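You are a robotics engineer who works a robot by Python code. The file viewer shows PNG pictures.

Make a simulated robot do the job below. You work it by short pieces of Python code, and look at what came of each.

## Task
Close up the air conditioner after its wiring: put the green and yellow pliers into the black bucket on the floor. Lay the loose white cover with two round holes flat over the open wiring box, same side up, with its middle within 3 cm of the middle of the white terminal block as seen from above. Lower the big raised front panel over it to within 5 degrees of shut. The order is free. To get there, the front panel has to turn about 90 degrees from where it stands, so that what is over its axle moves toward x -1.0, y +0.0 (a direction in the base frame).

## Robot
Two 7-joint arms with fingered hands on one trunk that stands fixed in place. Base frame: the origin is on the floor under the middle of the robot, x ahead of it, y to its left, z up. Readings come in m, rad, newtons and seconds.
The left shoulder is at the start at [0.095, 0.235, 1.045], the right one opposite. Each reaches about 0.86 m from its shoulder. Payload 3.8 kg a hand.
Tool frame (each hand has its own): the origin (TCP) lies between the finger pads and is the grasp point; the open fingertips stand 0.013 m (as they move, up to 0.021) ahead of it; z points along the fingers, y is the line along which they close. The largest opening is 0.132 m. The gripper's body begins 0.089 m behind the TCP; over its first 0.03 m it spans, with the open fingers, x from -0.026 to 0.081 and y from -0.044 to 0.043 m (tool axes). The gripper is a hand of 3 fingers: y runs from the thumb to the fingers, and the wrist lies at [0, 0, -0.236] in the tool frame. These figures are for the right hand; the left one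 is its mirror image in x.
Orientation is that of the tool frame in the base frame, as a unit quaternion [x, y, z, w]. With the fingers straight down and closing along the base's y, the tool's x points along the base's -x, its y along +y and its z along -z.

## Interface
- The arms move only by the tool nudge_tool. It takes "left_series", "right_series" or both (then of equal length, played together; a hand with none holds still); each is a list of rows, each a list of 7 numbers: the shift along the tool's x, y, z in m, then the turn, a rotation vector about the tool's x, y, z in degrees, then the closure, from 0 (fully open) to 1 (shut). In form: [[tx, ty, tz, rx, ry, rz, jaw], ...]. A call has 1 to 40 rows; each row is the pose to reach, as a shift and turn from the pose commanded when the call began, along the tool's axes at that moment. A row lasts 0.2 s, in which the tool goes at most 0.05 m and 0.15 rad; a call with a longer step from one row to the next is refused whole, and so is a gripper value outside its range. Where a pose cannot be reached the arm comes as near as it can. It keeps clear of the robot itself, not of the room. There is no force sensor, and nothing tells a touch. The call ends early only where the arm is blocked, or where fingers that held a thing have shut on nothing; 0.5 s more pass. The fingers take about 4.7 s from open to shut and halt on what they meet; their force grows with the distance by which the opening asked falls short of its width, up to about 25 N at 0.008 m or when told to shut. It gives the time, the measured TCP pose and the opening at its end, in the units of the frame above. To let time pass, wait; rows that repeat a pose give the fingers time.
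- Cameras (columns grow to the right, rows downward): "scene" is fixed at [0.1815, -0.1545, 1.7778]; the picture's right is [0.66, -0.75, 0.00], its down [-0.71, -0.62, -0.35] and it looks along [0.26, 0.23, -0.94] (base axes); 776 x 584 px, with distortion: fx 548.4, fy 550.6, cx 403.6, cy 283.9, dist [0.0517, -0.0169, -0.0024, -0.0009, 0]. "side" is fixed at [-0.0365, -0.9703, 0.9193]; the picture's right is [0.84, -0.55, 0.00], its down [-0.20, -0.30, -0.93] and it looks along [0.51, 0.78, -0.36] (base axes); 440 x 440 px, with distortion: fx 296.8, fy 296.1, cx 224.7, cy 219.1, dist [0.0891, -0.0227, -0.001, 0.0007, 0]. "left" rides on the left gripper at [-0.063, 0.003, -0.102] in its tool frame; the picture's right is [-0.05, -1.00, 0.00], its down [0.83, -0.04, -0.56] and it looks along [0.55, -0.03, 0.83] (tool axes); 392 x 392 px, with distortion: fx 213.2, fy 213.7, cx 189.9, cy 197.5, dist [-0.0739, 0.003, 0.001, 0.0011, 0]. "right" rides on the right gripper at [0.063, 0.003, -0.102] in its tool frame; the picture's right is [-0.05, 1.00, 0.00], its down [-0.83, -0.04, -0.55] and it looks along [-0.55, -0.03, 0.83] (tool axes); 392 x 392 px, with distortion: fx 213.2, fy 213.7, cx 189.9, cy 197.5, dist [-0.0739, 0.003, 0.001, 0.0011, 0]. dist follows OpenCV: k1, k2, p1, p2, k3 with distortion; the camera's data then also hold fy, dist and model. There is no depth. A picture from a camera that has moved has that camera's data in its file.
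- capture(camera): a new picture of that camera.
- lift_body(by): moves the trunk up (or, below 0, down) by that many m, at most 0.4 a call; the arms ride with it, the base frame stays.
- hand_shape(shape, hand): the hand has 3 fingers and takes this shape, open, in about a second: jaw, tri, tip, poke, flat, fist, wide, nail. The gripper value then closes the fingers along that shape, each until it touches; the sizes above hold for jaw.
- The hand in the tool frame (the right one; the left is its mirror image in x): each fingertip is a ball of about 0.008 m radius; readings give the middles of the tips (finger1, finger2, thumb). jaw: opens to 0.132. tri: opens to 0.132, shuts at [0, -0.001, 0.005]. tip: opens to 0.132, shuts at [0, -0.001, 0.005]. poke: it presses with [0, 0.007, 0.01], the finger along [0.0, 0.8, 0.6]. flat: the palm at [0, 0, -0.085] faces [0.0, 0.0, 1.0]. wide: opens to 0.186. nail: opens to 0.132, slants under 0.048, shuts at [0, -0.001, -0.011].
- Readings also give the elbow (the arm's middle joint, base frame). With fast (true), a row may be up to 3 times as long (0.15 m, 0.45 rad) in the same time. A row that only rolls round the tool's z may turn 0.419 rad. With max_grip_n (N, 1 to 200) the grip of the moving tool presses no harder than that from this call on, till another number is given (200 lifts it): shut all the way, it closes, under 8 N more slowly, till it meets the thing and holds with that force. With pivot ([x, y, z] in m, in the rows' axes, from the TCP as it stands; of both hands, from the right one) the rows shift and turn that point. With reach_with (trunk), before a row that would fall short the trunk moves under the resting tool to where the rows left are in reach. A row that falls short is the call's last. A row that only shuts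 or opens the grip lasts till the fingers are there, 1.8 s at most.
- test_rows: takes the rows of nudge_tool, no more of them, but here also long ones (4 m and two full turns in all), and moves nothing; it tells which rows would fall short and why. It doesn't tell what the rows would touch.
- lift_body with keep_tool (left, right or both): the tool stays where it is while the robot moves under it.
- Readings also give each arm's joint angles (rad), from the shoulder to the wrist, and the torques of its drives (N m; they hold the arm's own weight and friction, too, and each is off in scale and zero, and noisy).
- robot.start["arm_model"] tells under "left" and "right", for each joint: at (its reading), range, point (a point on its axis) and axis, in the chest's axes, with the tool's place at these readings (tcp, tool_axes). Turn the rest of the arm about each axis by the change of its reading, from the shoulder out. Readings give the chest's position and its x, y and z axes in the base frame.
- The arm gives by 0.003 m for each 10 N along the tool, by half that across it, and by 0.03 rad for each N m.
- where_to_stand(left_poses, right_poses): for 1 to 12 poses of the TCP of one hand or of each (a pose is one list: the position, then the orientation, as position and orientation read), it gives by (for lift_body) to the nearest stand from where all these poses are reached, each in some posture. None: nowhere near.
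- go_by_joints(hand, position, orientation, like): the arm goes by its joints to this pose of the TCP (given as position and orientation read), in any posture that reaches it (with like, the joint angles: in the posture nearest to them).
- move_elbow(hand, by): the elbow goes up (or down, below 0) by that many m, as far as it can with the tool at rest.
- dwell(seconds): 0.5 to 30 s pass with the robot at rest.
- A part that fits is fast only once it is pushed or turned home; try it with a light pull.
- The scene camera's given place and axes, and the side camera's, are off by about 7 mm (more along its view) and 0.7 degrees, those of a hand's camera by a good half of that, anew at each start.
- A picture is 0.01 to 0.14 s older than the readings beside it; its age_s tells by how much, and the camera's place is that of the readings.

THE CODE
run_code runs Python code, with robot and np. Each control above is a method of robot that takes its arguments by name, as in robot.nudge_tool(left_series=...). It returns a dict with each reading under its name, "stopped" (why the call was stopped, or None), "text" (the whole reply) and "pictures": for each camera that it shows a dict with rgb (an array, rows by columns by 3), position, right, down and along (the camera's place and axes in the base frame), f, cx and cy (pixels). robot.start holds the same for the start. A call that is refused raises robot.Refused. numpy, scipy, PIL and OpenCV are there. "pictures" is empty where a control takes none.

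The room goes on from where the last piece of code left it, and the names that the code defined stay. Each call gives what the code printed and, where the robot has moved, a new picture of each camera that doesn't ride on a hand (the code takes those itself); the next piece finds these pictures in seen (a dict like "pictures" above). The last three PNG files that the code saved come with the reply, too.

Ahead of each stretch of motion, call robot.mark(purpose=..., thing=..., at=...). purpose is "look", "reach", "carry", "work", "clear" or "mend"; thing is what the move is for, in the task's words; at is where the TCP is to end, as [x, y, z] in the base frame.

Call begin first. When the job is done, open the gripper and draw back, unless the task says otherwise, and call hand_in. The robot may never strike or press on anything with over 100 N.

Request:
begin()

```text
The code runs in /workdir/runs/start0.
time: 0.0
left_position: [0.5194, 0.3155, 1.0033]
left_orientation: [0.0, 1.0, 0.0, 0.0]
left_opening: 0.1318
left_shape: jaw
left_fingertips: [[-0.0125, 0.0737, 0.0048], [0.0117, 0.0739, 0.0045], [-0.0002, -0.0749, 0.0036]]
left_joint angles: [1.969, 1.403, -0.887, 1.602, -1.37, 2.0, -0.834]
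left_joint torques: [12.54, 4.48, 7.19, -1.27, -0.04, -0.01, 0.01]
left_elbow: [0.2998, 0.4748, 1.1127]
right_position: [0.5272, -0.1761, 1.0018]
right_orientation: [0.001, 1.0, 0.0, 0.0]
right_opening: 0.1317
right_shape: jaw
right_fingertips: [[0.0115, 0.0748, 0.0054], [-0.0124, 0.0735, 0.0055], [0.0003, -0.075, 0.004]]
right_joint angles: [2.058, 1.073, -0.899, 1.597, 1.744, -2.011, -0.513]
right_joint torques: [20.76, 3.66, 4.7, -0.94, 0.25, -0.14, 0.25]
right_elbow: [0.3703, -0.3945, 1.105]
trunk travel left (down, up): [-0.342, 0.14]
chest position: [0.0485, -0.0001, 1.0393]
chest axes: [[0.8684, -0.0002, -0.4958], [0.0002, 1.0, 0.0], [0.4958, -0.0001, 0.8684]]
at 0 s; pictures: scene, side
```

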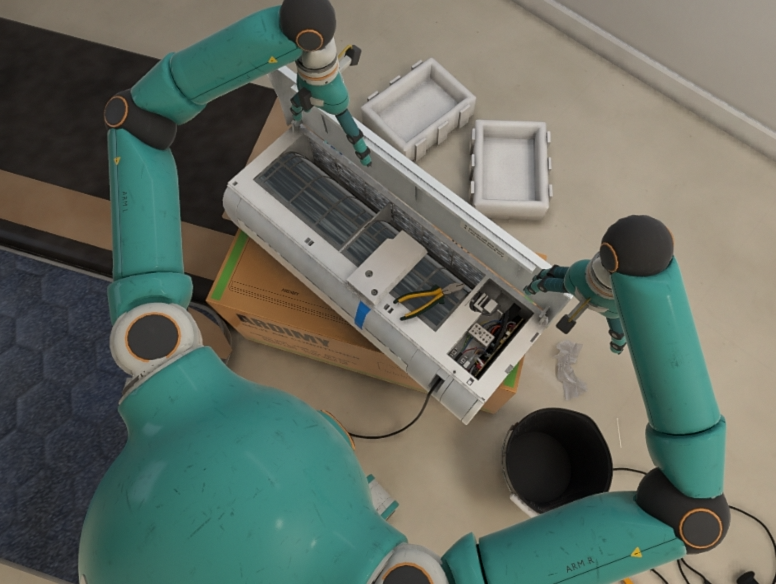

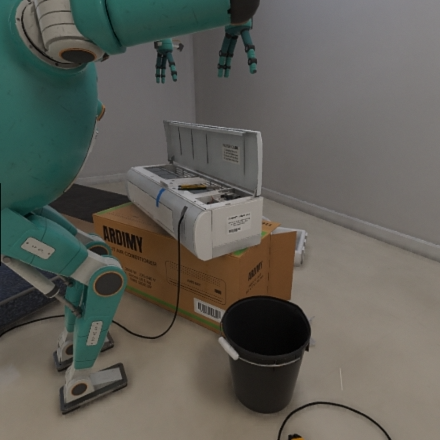

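```python
import numpy as np, cv2, json
from PIL import Image
print(robot.start.keys())
print(json.dumps(robot.start['arm_model'],default=lambda o:np.array(o).tolist()))
P0={}
for c in ['scene','side','left','right']:
    r=robot.capture(camera=c)
    p=r['pictures'][c]; P0[c]=p
    print(c,{k:v for k,v in p.items() if k!='rgb'})
def save(p,name,box=None,s=1):
    im=Image.fromarray(np.array(p['rgb']).astype(np.uint8))
    if box: im=im.crop(box)
    im=im.resize((int(im.width*s),int(im.height*s)),Image.BICUBIC)
    im.save(name)
save(P0['scene'],'a.png',(320,200,570,430),4)
save(P0['right'],'b.png',None,2.5)
save(P0['left'],'c.png',None,2.5)
```

```text
dict_keys(['stopped', 'text', 'time', 'left_position', 'left_orientation', 'left_opening', 'left_shape', 'left_fingertips', 'left_joint angles', 'left_joint torques', 'left_elbow', 'right_position', 'right_orientation', 'right_opening', 'right_shape', 'right_fingertips', 'right_joint angles', 'right_joint torques', 'right_elbow', 'trunk travel left (down, up)', 'chest position', 'chest axes', 'pictures', 'arm_model'])
{"left": {"at": [1.96838, 1.4029, -0.88593, 1.60239, -1.36973, 1.99962, -0.83357], "range": [[-1.15192, 2.96706], [-0.40143, 2.56563], [-2.56563, 2.56563], [0.03491, 2.51327], [-2.86234, 2.86234], [-2.00713, 2.00713], [-3.00197, 3.00197]], "point": [[0.02, 0.1739, 0.0], [0.0388, 0.2345, 0.027], [0.079, 0.312, 0.0687], [0.1845, 0.4755, 0.1868], [0.2332, 0.4405, 0.2665], [0.31, 0.3171, 0.4073], [0.3372, 0.317, 0.3595]], "axis": [[0.0, -0.9553, -0.2955], [-0.3872, -0.2725, 0.8808], [-0.4158, -0.8011, -0.4306], [0.8204, -0.1261, -0.5577], [-0.3792, 0.6101, -0.6957], [0.5832, 0.7413, 0.3322], [-0.4956, 0.0007, 0.8685]], "slides": [false, false, false, false, false, false, false], "tcp": [0.4271, 0.3169, 0.202],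 "tool_axes": [[-0.8685, -0.0014, -0.4956], [-0.0009, 1.0, -0.0014], [0.4956, -0.0007, -0.8685]]}, "right": {"at": [2.05792, 1.07355, -0.89954, 1.5961, 1.74323, -2.0101, -0.51348], "range": [[-1.15192, 2.96706], [-0.40143, 2.56563], [-2.56563, 2.56563], [0.03491, 2.51327], [-2.86234, 2.86234], [-2.00713, 2.00713], [-3.00197, 3.00197]], "point": [[0.02, -0.1739, 0.0], [0.038, -0.2341, 0.0286], [0.0992, -0.2891, 0.0795], [0.2475, -0.3945, 0.2162], [0.2831, -0.3357, 0.2885], [0.3188, -0.1764, 0.408], [0.3461, -0.1764, 0.3602]], "axis": [[0.0, -0.9553, 0.2955], [0.4681, -0.2611, -0.8442], [0.6322, -0.5686, 0.5264], [-0.7506, -0.2807, 0.5982], [0.1762, 0.7874, 0.5907], [0.7562, -0.4925, 0.4309], [0.4954, 0.0006, -0.8686]], "slides": [false, false, false, false, false, false, false], "tcp": [0.4359, -0.1762, 0.2027], "tool_axes": [[-0.8686, 0.0014, -0.4954], [0.0009, 1.0, 0.0013], [0.4954, 0.0006, -0.8686]]}}
scene {'position': array([ 0.1815, -0.1545,  1.7778]), 'right': array([ 0.6574, -0.7536,  0.    ]), 'down': array([-0.7055, -0.6154, -0.3514]), 'along': array([ 0.2648,  0.231 , -0.9362]), 'f': 548.4, 'cx': 403.6, 'cy': 283.9, 'fy': 550.6, 'dist': array([ 0.0517, -0.0169, -0.0024, -0.0009,  0.    ]), 'model': 'radial', 'age_s': 0.047}
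side {'position': array([-0.0365, -0.9703,  0.9193]), 'right': array([ 0.8358, -0.549 ,  0.    ]), 'down': array([-0.1969, -0.2998, -0.9334]), 'along': array([ 0.5124,  0.7802, -0.3587]), 'f': 296.8, 'cx': 224.7, 'cy': 219.1, 'fy': 296.1, 'dist': array([ 0.0891, -0.0227, -0.001 ,  0.0007,  0.    ]), 'model': 'radial', 'age_s': 0.029}
left {'position': array([0.5817, 0.3219, 1.1074]), 'right': array([ 5.170e-02, -9.987e-01,  4.000e-04]), 'down': array([-0.8306, -0.0427,  0.5552]), 'along': array([-0.5544, -0.029 , -0.8317]), 'f': 213.2, 'cx': 189.9, 'cy': 197.5, 'fy': 213.7, 'dist': array([-0.0739,  0.003 ,  0.001 ,  0.0011,  0.    ]), 'model': 'radial', 'age_s': 0.042}
right {'position': array([ 0.4645, -0.172 ,  1.1016]), 'right': array([5.320e-02, 9.986e-01, 8.000e-04]), 'down': array([ 0.8311, -0.0447,  0.5543]), 'along': array([ 0.5535, -0.0288, -0.8323]), 'f': 213.2, 'cx': 189.9, 'cy': 197.5, 'fy': 213.7, 'dist': array([-0.0739,  0.003 ,  0.001 ,  0.0011,  0.    ]), 'model': 'radial', 'age_s': 0.028}
at 0 s; pictures: a.png, b.png, c.png
```

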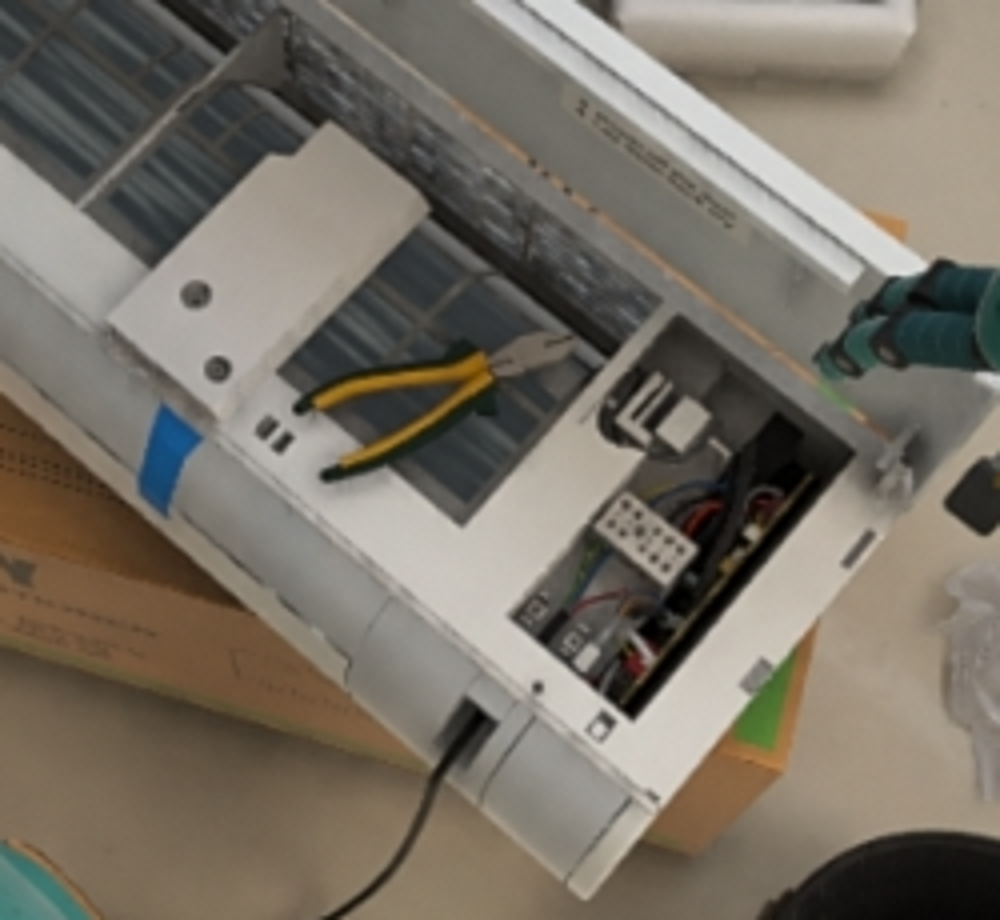

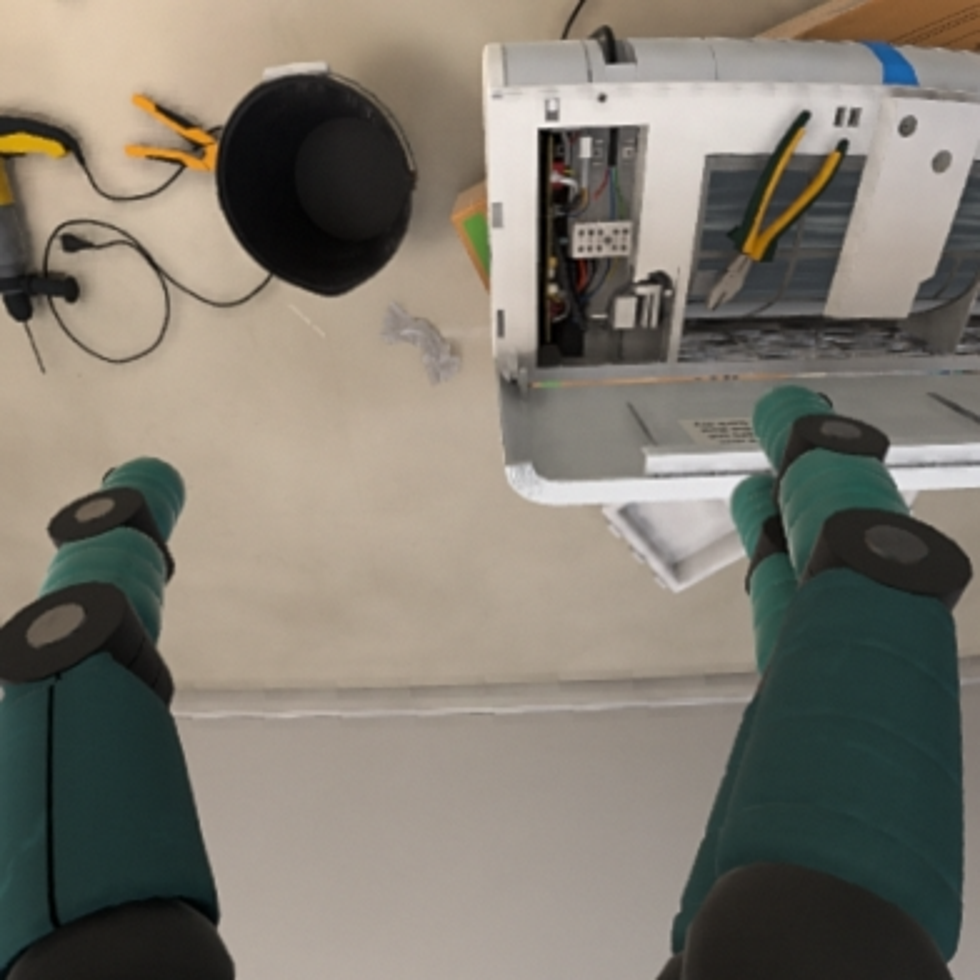

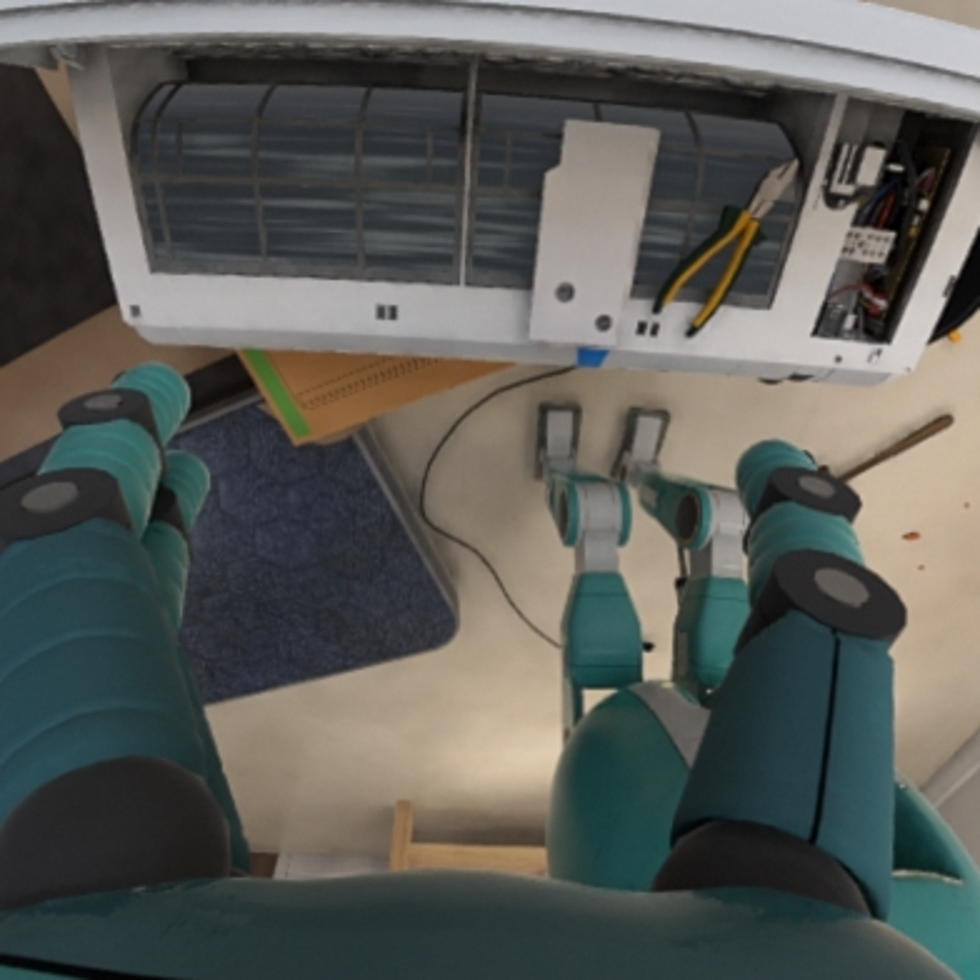

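```python
from PIL import ImageDraw
from scipy.spatial.transform import Rotation as Rot
def grid(p,name,box,s,step=10):
    im=Image.fromarray(np.array(p['rgb']).astype(np.uint8)).crop(box)
    im=im.resize((int(im.width*s),int(im.height*s)),Image.BICUBIC)
    d=ImageDraw.Draw(im)
    for u in range((box[0]//step+1)*step,box[2],step):
        x=(u-box[0]+0.5)*s
        d.line([(x,0),(x,8)],fill=(255,0,0)); d.text((x+2,8),str(u),fill=(255,0,0))
    for v in range((box[1]//step+1)*step,box[3],step):
        y=(v-box[1]+0.5)*s
        d.line([(0,y),(8,y)],fill=(255,0,0)); d.text((10,y-5),str(v),fill=(255,0,0))
    im.save(name)
def ray(p,uv):
    K=np.array([[p['f'],0,p['cx']],[0,p['fy'],p['cy']],[0,0,1]])
    n=cv2.undistortPoints(np.array([[uv]],float),K,np.array(p['dist']))[0,0]
    d=p['right']*n[0]+p['down']*n[1]+p['along']
    return np.array(p['position']),d/np.linalg.norm(d)
def proj(p,X):
    X=np.atleast_2d(np.array(X,float))-p['position']
    c=np.stack([X@p['right'],X@p['down'],X@p['along']],1)
    K=np.array([[p['f'],0,p['cx']],[0,p['fy'],p['cy']],[0,0,1]])
    return cv2.projectPoints(c,np.zeros(3),np.zeros(3),K,np.array(p['dist']))[0][:,0]
def tri(obs):
    A=np.zeros((3,3));b=np.zeros(3)
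    for p,uv in obs:
        o,d=ray(p,uv);M=np.eye(3)-np.outer(d,d);A+=M;b+=M@o
    X=np.linalg.solve(A,b)
    return X,[np.round(proj(p,X)[0]-uv,1) for p,uv in obs]
def onz(p,uv,z):
    o,d=ray(p,uv);return o+d*(z-o[2])/d[2]
np.set_printoptions(precision=4,suppress=True)
save(P0['right'],'a.png',(180,0,392,212),5)
save(P0['left'],'b.png',(190,0,392,170),5)
save(P0['side'],'c.png',(110,105,310,275),5)
```

```text
at 0 s; pictures: a.png, b.png, c.png
```

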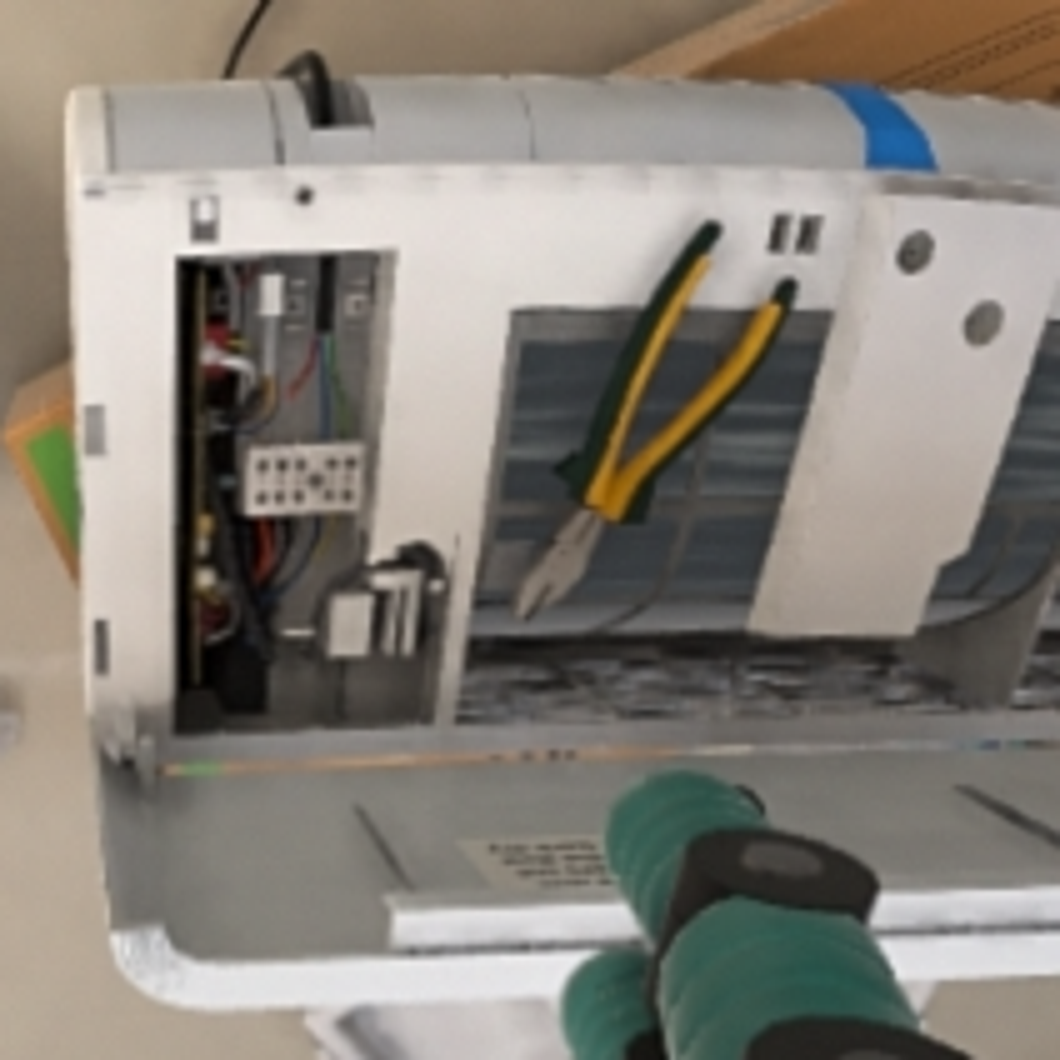

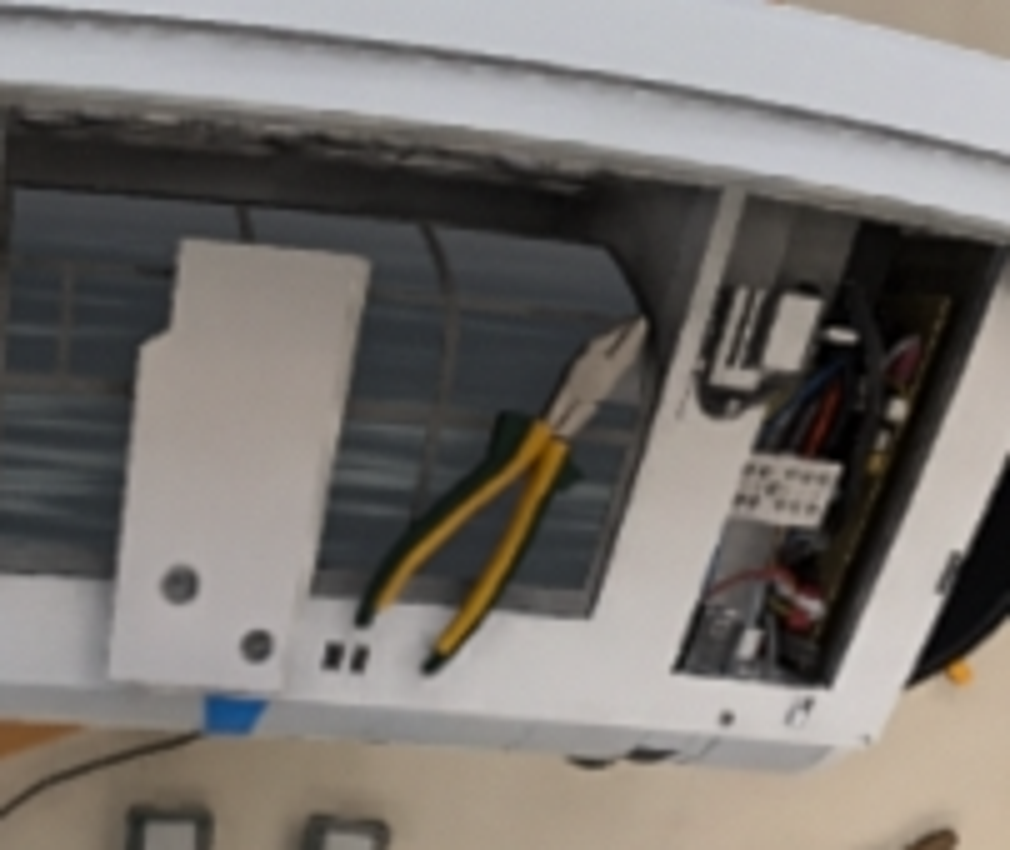

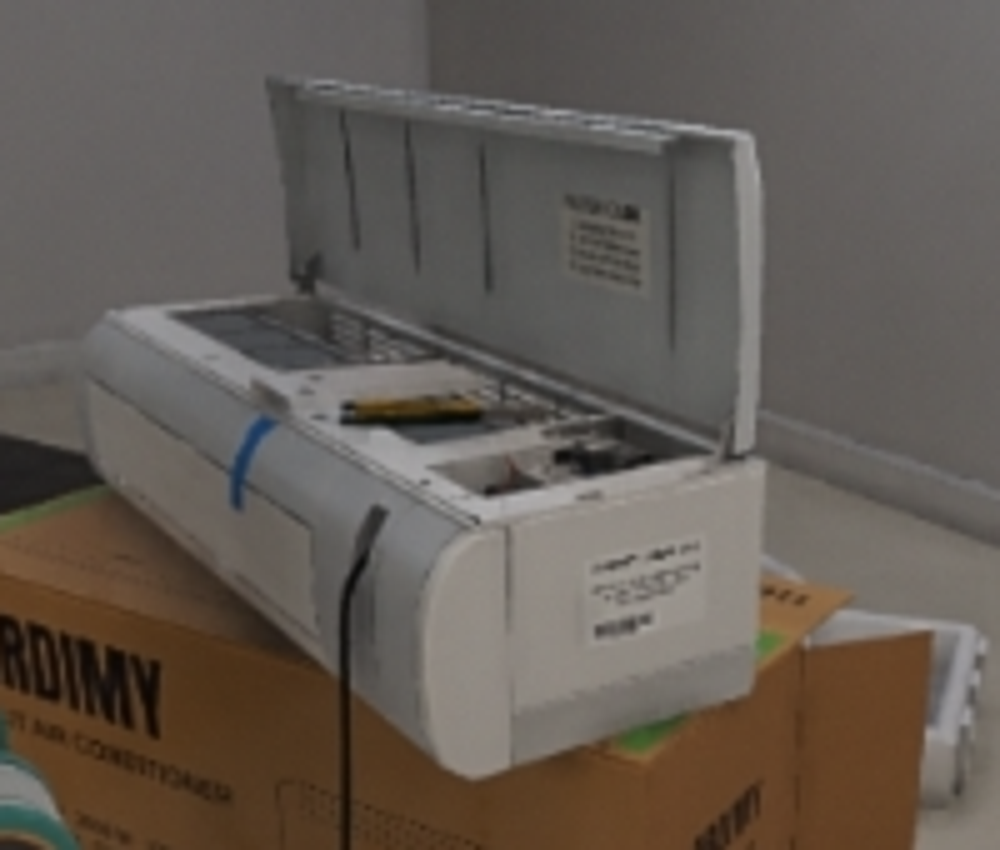

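```python
def Z(p,box,s):
    return lambda x,y:(p,np.array([box[0]+x/s-0.5,box[1]+y/s-0.5]))
S=Z(P0['scene'],(320,200),4);R=Z(P0['right'],(180,0),5);L=Z(P0['left'],(190,0),5);D=Z(P0['side'],(110,105),5)
pts={
'hole1':[S(217,369),R(915,251),L(257,646),D(318,417)],
'hole2':[S(196,294),R(983,322),L(180,584),D(310,378)],
'screw':[S(538,687),R(304,195),L(727,718),D(424,482)],
'box_nr':[S(634,720),R(176,257),L(832,688)],
'box_nl':[S(509,615),R(396,250),L(673,670),D(426,466)],
'box_fr':[S(856,451),R(172,735)],
'box_fl':[S(676,313),R(434,722)],
'filt_nr':[S(463,526),R(511,309),L(592,617)],
'term':[S(647,538),R(303,479),L(785,490)],
'cov_fr':[S(430,209),R(749,631),L(368,260)],
'cov_fl':[S(331,122),R(914,635),L(181,240)],
'cov_notch':[S(268,156),R(968,553),L(141,347)],
'cov_nl':[S(108,321),L(110,678)],
'cov_nr':[S(218,417),R(866,194),L(281,688)],
'pl_tip':[S(574,340),R(520,617),L(645,318)],
'pl_h1':[S(322,476),R(714,224),L(427,672)],
'pl_h2':[S(296,409),R(789,281),L(362,625)],
'pl_joint':[S(489,366),R(597,510),L(549,431)],
'slot1':[S(267,428),R(780,234),L(333,656)],
'slot2':[S(283,441),R(809,234),L(359,659)],
'slotR':[S(757,676),R(94,430),L(949,572),D(590,497)],
}
W={}
for k,o in pts.items():
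    X,e=tri(o);W[k]=X;print(k,X,e)
```

```text
hole1 [0.4521 0.1853 0.5913] [array([-4.2, -0.5]), array([-3.5,  1.1]), array([ 3. , -3.4]), array([-1.4, -0.8])]
hole2 [0.4752 0.2247 0.606 ] [array([-5.2, -1.7]), array([ 1.2, -0.2]), array([ 4.5, -0.5]), array([1.1, 1.1])]
screw [ 0.4298 -0.0688  0.5959] [array([-5. , -0.8]), array([ 1. , -0.6]), array([ 4.8, -0.9]), array([0.9, 1.3])]
box_nr [ 0.4506 -0.122   0.5853] [array([-4.4,  0.8]), array([-0.9,  0.2]), array([ 3.1, -2.3])]
box_nl [ 0.4508 -0.0309  0.5946] [array([-5.1, -1.1]), array([ 0.5, -0.1]), array([ 4.8, -0.7]), array([0.7, 1.3])]
box_fr [ 0.6221 -0.1304  0.6807] [array([-0.1,  0.3]), array([0.1, 0.3])]
box_fl [ 0.639  -0.0061  0.6349] [array([-0.3,  0.5]), array([0.1, 0.5])]
filt_nr [0.4739 0.0195 0.5842] [array([-4.5,  0.2]), array([-1.3,  0.2]), array([ 3.1, -2.3])]
term [ 0.5403 -0.0631  0.5729] [array([-4. ,  0.4]), array([-1.2, -0.3]), array([ 3. , -2.6])]
cov_fr [0.6138 0.1621 0.5799] [array([-4.3, -1.1]), array([-1.7, -0.8]), array([ 3.6, -3.1])]
cov_fl [0.6142 0.2425 0.5906] [array([-4.8, -1.5]), array([-1.9, -0.6]), array([ 4.1, -3. ])]
cov_notch [0.5733 0.2549 0.5932] [array([-4.3, -1.9]), array([-1.7, -1. ]), array([ 3.8, -2.6])]
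cov_nl [0.4311 0.2528 0.5917] [array([-4.6, -0.2]), array([ 3.5, -2.8])]
cov_nr [0.4297 0.1667 0.587 ] [array([-4.9,  0.2]), array([-0.4,  0.3]), array([ 3.5, -2.7])]
pl_tip [0.6025 0.041  0.5888] [array([-3.5, -0.4]), array([-1.5, -0.5]), array([ 2.8, -2.4])]
pl_h1 [0.4425 0.098  0.5917] [array([-4.7, -0.2]), array([-1.3,  0.2]), array([ 3.2, -2.2])]
pl_h2 [0.4629 0.1356 0.5918] [array([-4.6, -0.4]), array([-1.3,  0.1]), array([ 3.3, -2.3])]
pl_joint [0.5553 0.0692 0.5894] [array([-4.6, -0. ]), array([-1.5, -0.1]), array([ 3.6, -3. ])]
slot1 [0.4449 0.1412 0.5755] [array([-4.2,  1.2]), array([0.6, 0.2]), array([ 3.2, -3. ])]
slot2 [0.4453 0.133  0.5948] [array([-5.7, -2.6]), array([-3.6,  0.1]), array([ 3.6, -1.4])]
slotR [ 0.513  -0.1556  0.5946] [array([-4.6, -0.4]), array([ 0.3, -0.5]), array([ 4.7, -1.3]), array([0.6, 1.1])]
at 0 s; pictures: none, as the robot has not moved
```

```python
st=robot.start
def tips(r,h):
    Rm=Rot.from_quat(r[h+'_orientation']);return np.array(r[h+'_position'])+Rm.apply(np.array(r[h+'_fingertips']))
def over(p,name,box,s,X=None,col=(255,0,0),lines=None,ret=False):
    im=Image.fromarray(np.array(p['rgb']).astype(np.uint8)).crop(box)
    im=im.resize((int(im.width*s),int(im.height*s)),Image.BICUBIC)
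    d=ImageDraw.Draw(im)
    if X is not None:
        for u,v in proj(p,X):
            x=(u-box[0]+0.5)*s;y=(v-box[1]+0.5)*s
            d.ellipse([x-2,y-2,x+2,y+2],fill=col)
    if lines is not None:
        for ln in lines:
            q=[((u-box[0]+0.5)*s,(v-box[1]+0.5)*s) for u,v in proj(p,ln)]
            d.line(q,fill=(0,255,0),width=1)
    if ret: return im
    im.save(name)
T=np.vstack([tips(st,'left'),tips(st,'right')])
print(T, proj(P0['scene'],T),proj(P0['side'],T))
a=over(P0['scene'],'',(275,80,395,190),5,T,ret=True);b=over(P0['scene'],'',(515,255,635,365),5,T,ret=True)
im=Image.new('RGB',(1200,550));im.paste(a,(0,0));im.paste(b,(600,0));im.save('a.png')
over(P0['side'],'b.png',(140,20,280,100),8,T)
a=over(P0['left'],'',(20,120,370,240),3,T[:3],ret=True);b=over(P0['right'],'',(20,120,370,240),3,T[3:],ret=True)
im=Image.new('RGB',(1050,720));im.paste(a,(0,0));im.paste(b,(0,360));im.save('c.png')
```

```text
[[ 0.5319  0.3892  0.9985]
 [ 0.5077  0.3894  0.9988]
 [ 0.5196  0.2406  0.9997]
 [ 0.5158 -0.1013  0.9964]
 [ 0.5397 -0.1026  0.9963]
 [ 0.5268 -0.2511  0.9978]] [[298.838  103.2591]
 [288.6799 111.9572]
 [357.8523 157.1788]
 [522.1962 287.7798]
 [532.3495 277.2131]
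 [610.48   346.0581]] [[162.6391  83.489 ]
 [157.3153  83.1479]
 [174.3092  81.2568]
 [219.7401  76.2914]
 [226.4358  76.6544]
 [252.7712  71.8278]]
at 0 s; pictures: a.png, b.png, c.png
```

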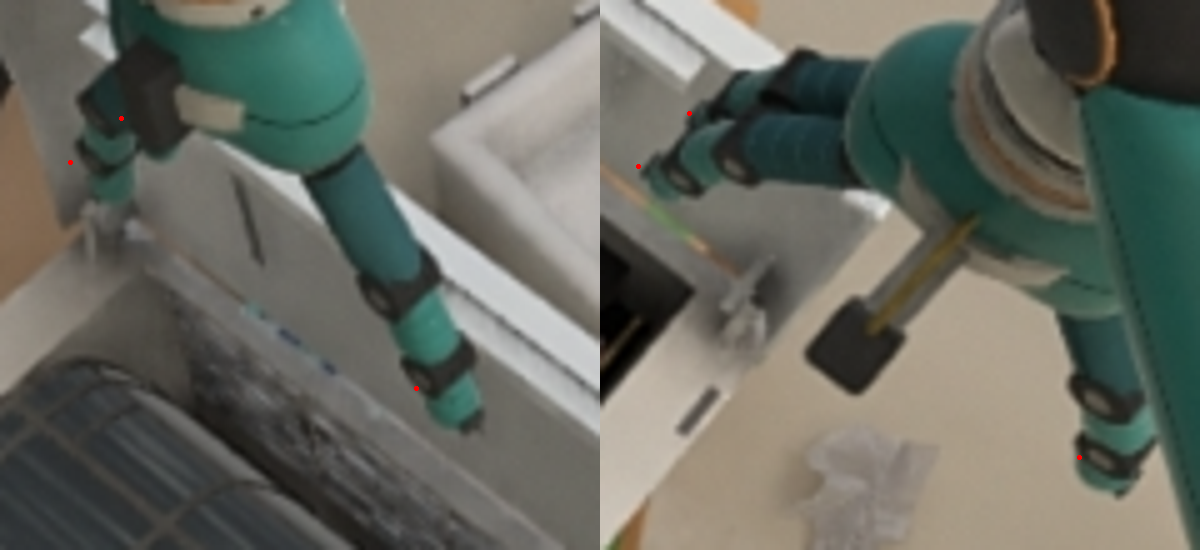

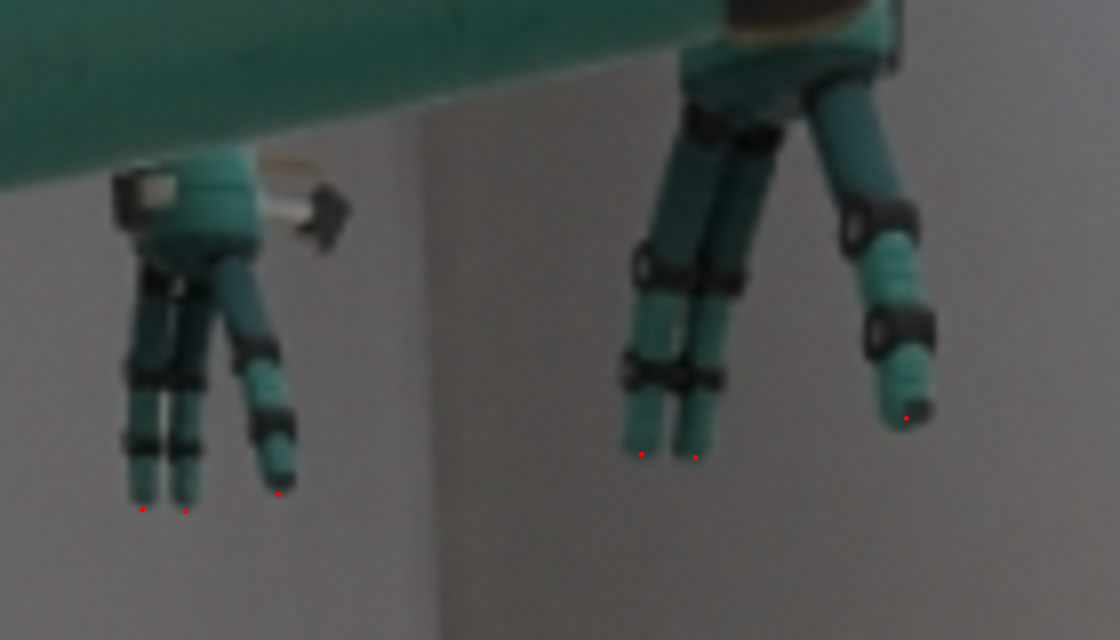

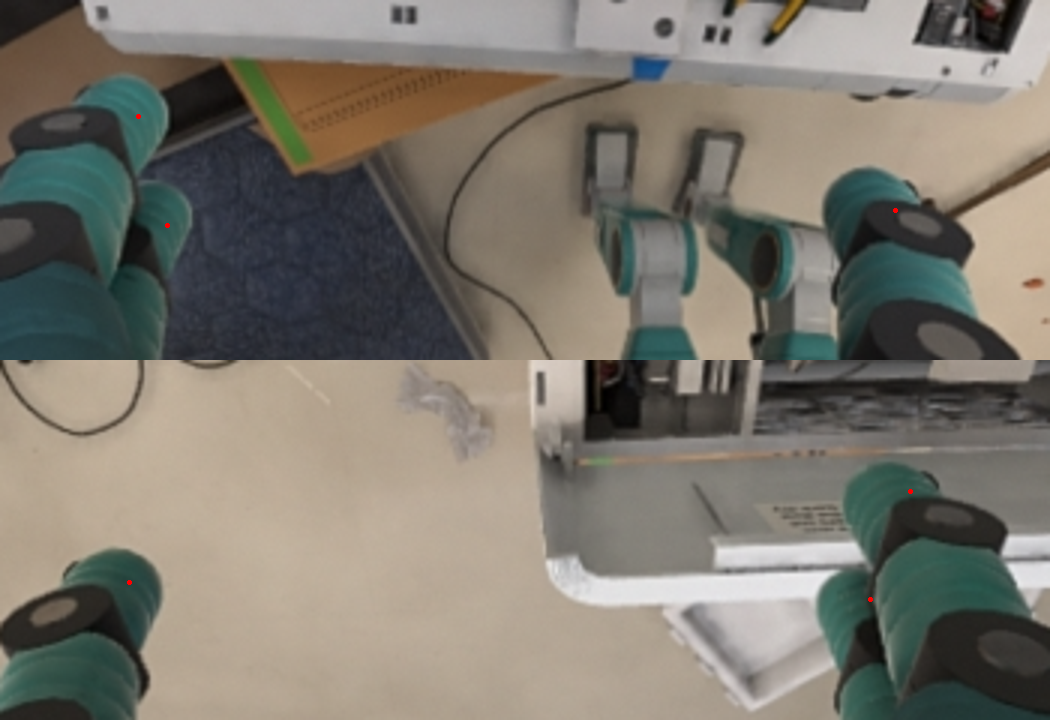

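```python
from scipy.optimize import least_squares
for c in P0: P0[c]['cam']=c
def corr(p,x):
    q=dict(p);B=np.stack([p['right'],p['down'],p['along']],1)
    U,_,Vt=np.linalg.svd(B);B=U@Vt
    B2=B@Rot.from_rotvec(x[3:]).as_matrix()
    q['position']=p['position']+B@x[:3];q['right'],q['down'],q['along']=B2.T
    return q
nomR=np.array([[0.012,0.074,0.005],[-0.012,0.074,0.005],[0,-0.075,0.004]]);nomL=nomR*[-1,1,1]
T=np.vstack([np.array(st['left_position'])+Rot.from_quat(st['left_orientation']).apply(nomL),np.array(st['right_position'])+Rot.from_quat(st['right_orientation']).apply(nomR)])
S1=Z(P0['scene'],(275,80),5);S2=Z(P0['scene'],(515,255),5);D1=Z(P0['side'],(140,20),8);L1=Z(P0['left'],(20,120),3);R1=Z(P0['right'],(20,120),3)
known=[(T[1],S1(114,188)),(T[2],S1(457,408)),(T[3],S2(66,177)),(T[5],S2(505,471)),
(T[0],D1(143,492)),(T[1],D1(185,494)),(T[2],D1(279,478)),(T[3],D1(641,441)),(T[4],D1(694,443)),(T[5],D1(905,408)),
(T[0],L1(125,117)),(T[1],L1(156,217)),(T[2],L1(868,212)),(T[5],R1(118,232)),(T[3],R1(888,146)),(T[4],R1(855,245))]
use=['screw','box_nr','box_nl','filt_nr','term','cov_fr','cov_fl','cov_notch','pl_tip','pl_h1','pl_h2','pl_joint','slotR','hole1','hole2']
pts['slot1']=[S(267,428),R(809,234),L(333,656)];pts['slot2']=[S(283,441),R(780,234),L(359,659)]
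use+=['slot1','slot2']
cams=['scene','side','left','right']
def bundle(pts,use,known):
    def f(x):
        C={c:x[6*i:6*i+6] for i,c in enumerate(cams)};r=[];cache={}
        def cp(p):
            if id(p) not in cache: cache[id(p)]=corr(p,C[p['cam']])
            return cache[id(p)]
        for c in cams:
            k=1 if c in('scene','side') else 0.55
            r+=list(C[c][:3]/(np.array([0.004,0.004,0.006])*k))+list(C[c][3:]/(0.008*k))
        for X,(p,uv) in known: r+=list((proj(cp(p),X)[0]-uv)/(1.0 if p['cam'] in('scene','side') else 1.5))
        for j,k in enumerate(use):
            for p,uv in pts[k]: r+=list((proj(cp(p),x[24+3*j:27+3*j])[0]-uv)/0.5)
        return np.array(r)
    x0=np.concatenate([np.zeros(24)]+[tri(pts[k])[0] for k in use])
    s=least_squares(f,x0,loss='soft_l1',x_scale=0.01)
    return {c:s.x[6*i:6*i+6] for i,c in enumerate(cams)},s
CC,s=bundle(pts,use,known)
print(CC,s.cost); print(np.round(s.fun[24:24+2*len(known)].reshape(-1,2),1))
def C(p): return corr(p,CC[p['cam']])
def tric(o): return tri([(C(p),uv) for p,uv in o])
for k,o in pts.items():
    X,e=tric(o);W[k]=X;print(k,X,np.array(e).tolist())
```

```text
{'scene': array([-0.0025, -0.0015, -0.0126,  0.0017, -0.0098,  0.0002]), 'side': array([ 0.0006, -0.0004, -0.0007, -0.0049, -0.0002, -0.0013]), 'left': array([ 0.0033,  0.0007, -0.0025,  0.0007,  0.0052, -0.002 ]), 'right': array([ 0.0031, -0.0017, -0.001 ,  0.    ,  0.0018, -0.002 ])} 38.494086747504326
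[[-0.  -0.3]
 [-0.5  0.1]
 [ 0.3  0.2]
 [-0.1 -1.6]
 [ 5.1  0.8]
 [-5.4  0.2]
 [-0.1  0.4]
 [ 0.2 -0.2]
 [ 0.1 -0.1]
 [ 0.3 -0.3]
 [ 0.2  0. ]
 [-0.1  1.2]
 [ 0.1 -0.7]
 [-0.3 -0. ]
 [-0.1 -1.1]
 [ 0.3  0.7]]
hole1 [0.4499 0.1887 0.589 ] [[1.0, 1.2], [-4.3, 1.3], [-1.4, -2.4], [-2.3, -1.8]]
hole2 [0.4731 0.2286 0.6032] [[-0.1, 0.1], [0.4, 0.1], [-0.1, 0.5], [0.3, 0.1]]
screw [ 0.4283 -0.0666  0.5948] [[-0.1, -0.0], [0.3, -0.2], [0.3, 0.0], [0.1, 0.1]]
box_nr [ 0.4488 -0.1176  0.594 ] [[-0.1, 0.1], [0.1, 0.1], [0.1, -0.0]]
box_nl [ 0.4493 -0.0285  0.5933] [[-0.2, -0.2], [-0.1, 0.3], [0.2, 0.2], [-0.0, 0.1]]
box_fr [ 0.6587 -0.1164  0.5765] [[-0.0, 0.1], [0.0, 0.1]]
box_fl [0.651  0.0121 0.5939] [[-0.1, 0.1], [0.0, 0.1]]
filt_nr [0.4715 0.0229 0.5922] [[0.0, 0.2], [0.1, 0.2], [-0.0, 0.0]]
term [ 0.5374 -0.0586  0.5826] [[0.1, 0.0], [0.1, -0.0], [-0.0, -0.0]]
cov_fr [0.6098 0.1652 0.5883] [[0.0, -0.3], [-0.0, -0.4], [0.2, -0.2]]
cov_fl [0.6103 0.2453 0.5977] [[-0.3, -0.3], [-0.2, -0.2], [0.3, -0.2]]
cov_notch [0.5696 0.2578 0.5994] [[0.3, -0.6], [-0.1, -0.7], [-0.0, 0.0]]
cov_nl [0.4278 0.2561 0.602 ] [[0.1, 0.0], [-0.0, 0.0]]
cov_nr [0.4268 0.1694 0.5926] [[0.1, 1.0], [1.1, 0.0], [0.1, -0.6]]
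pl_tip [0.5988 0.0449 0.5983] [[0.6, -0.2], [0.1, -0.0], [-0.4, 0.5]]
pl_h1 [0.44   0.1008 0.5983] [[0.2, 0.2], [0.2, 0.1], [-0.1, 0.0]]
pl_h2 [0.4602 0.1383 0.5983] [[0.2, 0.2], [0.3, 0.0], [-0.1, 0.0]]
pl_joint [0.5521 0.0726 0.5978] [[-0.3, 0.3], [0.1, 0.2], [0.2, -0.3]]
slot1 [0.4424 0.1462 0.591 ] [[-0.1, -0.1], [-0.2, 0.1], [0.1, 0.1]]
slot2 [0.4424 0.1334 0.5919] [[0.0, 0.0], [0.1, -0.1], [0.0, -0.1]]
slotR [ 0.5121 -0.1532  0.5936] [[-0.1, 0.2], [-0.2, 0.0], [-0.2, -0.2], [-0.0, -0.2]]
at 0 s; pictures: none, as the robot has not moved
```

```python
known[4]=(T[1],D1(143,492));known[5]=(T[0],D1(185,494))
pts['hole1']=[S(217,369),R(915,251),L(257,646),D(305,393)]
use=[u for u in use if u not in('cov_fr','cov_fl','cov_notch')]
CC,s=bundle(pts,use,known);print(CC,s.cost)
for k,o in pts.items():
    X,e=tric(o);W[k]=X;print(k,X,np.array(e).tolist())
def enh(p,name,box,s,g=1.0,lo=None,hi=None):
    a=np.array(p['rgb']).astype(np.float32)[box[1]:box[3],box[0]:box[2]]
    lo=np.percentile(a,1) if lo is None else lo;hi=np.percentile(a,99.8) if hi is None else hi
    a=np.clip((a-lo)/(hi-lo),0,1)**g*255
    im=Image.fromarray(a.astype(np.uint8));im=im.resize((int(im.width*s),int(im.height*s)),Image.LANCZOS);im.save(name)
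enh(P0['scene'],'a.png',(335,220,475,330),8,2)
enh(P0['side'],'b.png',(150,165,230,205),14,1.5)
enh(P0['right'],'c.png',(272,20,392,140),8,2)
```

```text
{'scene': array([-0.0018, -0.0019, -0.0114,  0.0016, -0.0105,  0.    ]), 'side': array([ 0.0005, -0.0002, -0.0012, -0.0051,  0.0003, -0.0022]), 'left': array([ 0.0033,  0.0006, -0.0024,  0.0001,  0.0052, -0.0043]), 'right': array([ 0.0028, -0.0018, -0.0012, -0.001 ,  0.0028, -0.0009])} 12.645654565534834
hole1 [0.4481 0.1884 0.6023] [[0.3, -0.0], [-0.4, 0.2], [-0.1, -0.1], [-0.3, -0.1]]
hole2 [0.4733 0.2292 0.6029] [[-0.1, 0.0], [0.1, -0.1], [-0.1, 0.3], [0.3, 0.0]]
screw [ 0.4287 -0.0661  0.5942] [[-0.1, -0.0], [0.3, -0.1], [0.2, 0.0], [0.1, 0.1]]
box_nr [ 0.4492 -0.1171  0.5935] [[-0.1, 0.1], [0.1, 0.2], [0.0, 0.0]]
box_nl [ 0.4497 -0.028   0.5928] [[-0.2, -0.2], [-0.2, 0.3], [0.2, 0.2], [-0.1, 0.1]]
box_fr [ 0.6609 -0.1156  0.5716] [[-0.0, 0.0], [0.0, 0.0]]
box_fl [0.6513 0.0126 0.5937] [[0.0, -0.0], [-0.0, -0.0]]
filt_nr [0.4718 0.0235 0.5919] [[0.0, 0.1], [0.1, 0.1], [-0.0, 0.0]]
term [ 0.5378 -0.058   0.582 ] [[0.1, 0.0], [0.1, -0.1], [0.0, -0.0]]
cov_fr [0.61   0.1658 0.5884] [[-0.0, -0.4], [-0.1, -0.6], [0.3, -0.4]]
cov_fl [0.6104 0.2459 0.5981] [[-0.4, -0.5], [-0.2, -0.5], [0.5, -0.4]]
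cov_notch [0.5697 0.2583 0.5999] [[0.2, -0.8], [-0.1, -0.9], [0.1, -0.1]]
cov_nl [0.4278 0.2563 0.6022] [[-0.0, -0.0], [0.0, -0.0]]
cov_nr [0.4271 0.1699 0.5929] [[0.0, 0.9], [1.0, -0.1], [0.2, -0.6]]
pl_tip [0.5991 0.0456 0.5979] [[0.5, -0.3], [0.1, -0.2], [-0.4, 0.4]]
pl_h1 [0.4402 0.1013 0.5984] [[0.1, 0.1], [0.1, -0.0], [-0.1, -0.0]]
pl_h2 [0.4604 0.1388 0.5985] [[0.2, 0.1], [0.2, -0.1], [-0.1, -0.0]]
pl_joint [0.5524 0.0732 0.5976] [[-0.3, 0.2], [0.1, 0.0], [0.3, -0.3]]
slot1 [0.4426 0.1467 0.5913] [[-0.2, -0.2], [-0.2, -0.1], [0.1, 0.0]]
slot2 [0.4427 0.1339 0.592 ] [[-0.0, -0.1], [0.0, -0.2], [0.1, -0.1]]
slotR [ 0.5126 -0.1527  0.593 ] [[-0.0, 0.2], [-0.2, 0.0], [-0.2, -0.2], [-0.1, -0.1]]
at 0 s; pictures: a.png, b.png, c.png
```

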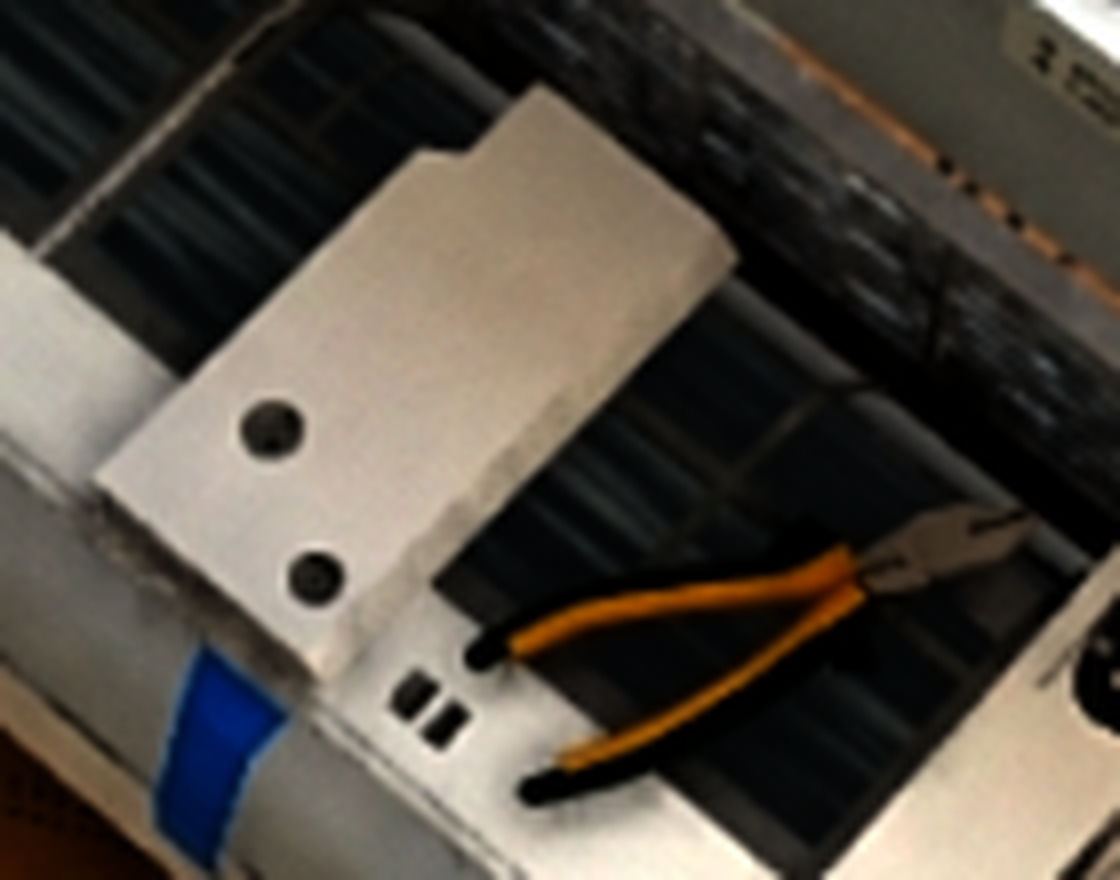

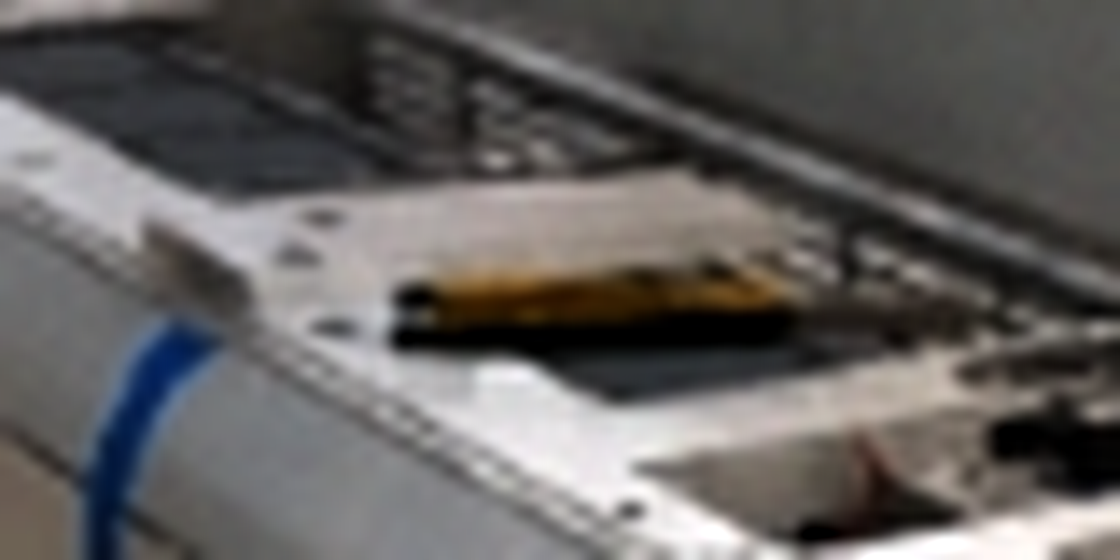

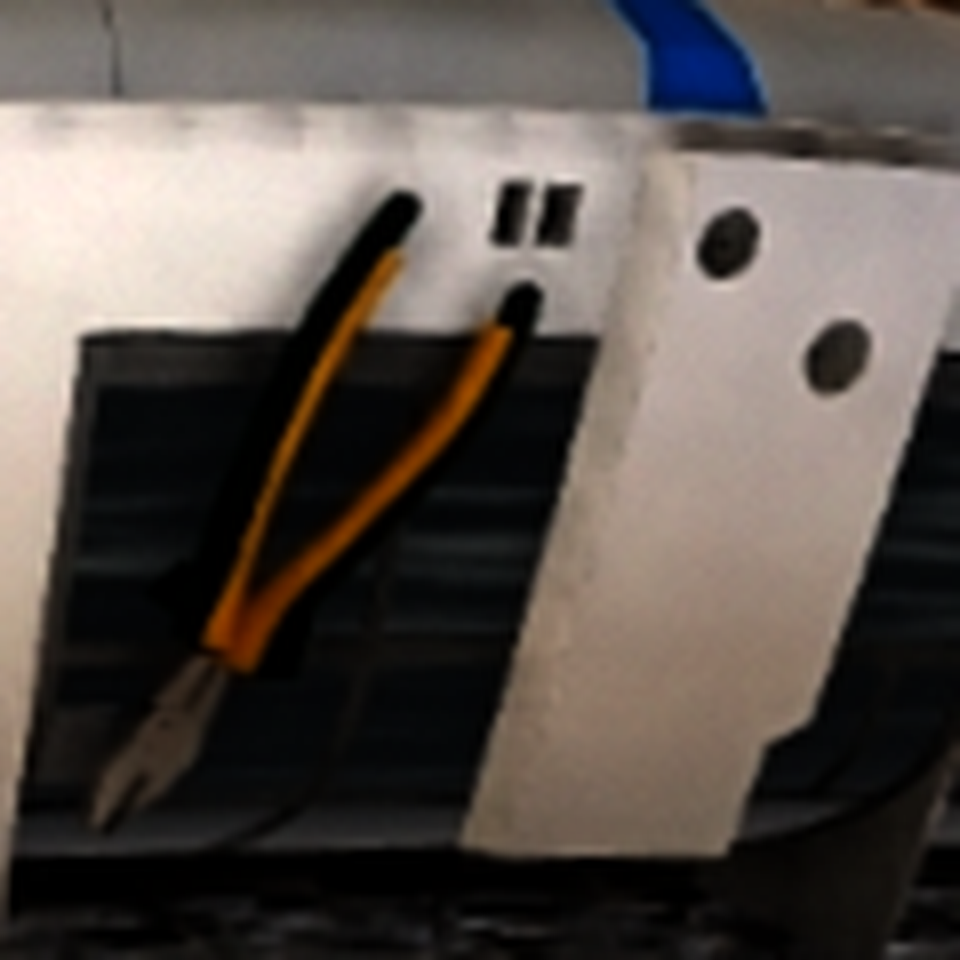

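```python
def ortho(p,z,xr,yr,res=0.0005,step=0.02):
    xs=np.arange(xr[1],xr[0],-res);ys=np.arange(yr[1],yr[0],-res)
    XX,YY=np.meshgrid(xs,ys,indexing='ij')
    uv=proj(C(p),np.stack([XX.ravel(),YY.ravel(),np.full(XX.size,z)],1)).reshape(*XX.shape,2).astype(np.float32)
    im=Image.fromarray(cv2.remap(np.array(p['rgb']).astype(np.uint8),uv[...,0],uv[...,1],cv2.INTER_CUBIC))
    d=ImageDraw.Draw(im)
    for x in np.arange(np.ceil(xr[0]/step)*step,xr[1],step):
        r=(xr[1]-x)/res;d.text((0,r-5),'%.2f'%x,fill=(255,0,0))
        for y in np.arange(np.ceil(yr[0]/step)*step,yr[1],step):
            c=(yr[1]-y)/res;d.ellipse([c-1,r-1,c+1,r+1],fill=(255,0,0))
    for y in np.arange(np.ceil(yr[0]/step)*step,yr[1],step):
        d.text(((yr[1]-y)/res-10,0),'%.2f'%y,fill=(255,0,0))
    return im
for c,n in zip(['scene','right','left'],'abc'):
    ortho(P0[c],0.601,(0.40,0.70),(-0.18,0.32)).save(n+'.png')
```

```text
at 0 s; pictures: a.png, b.png, c.png
```

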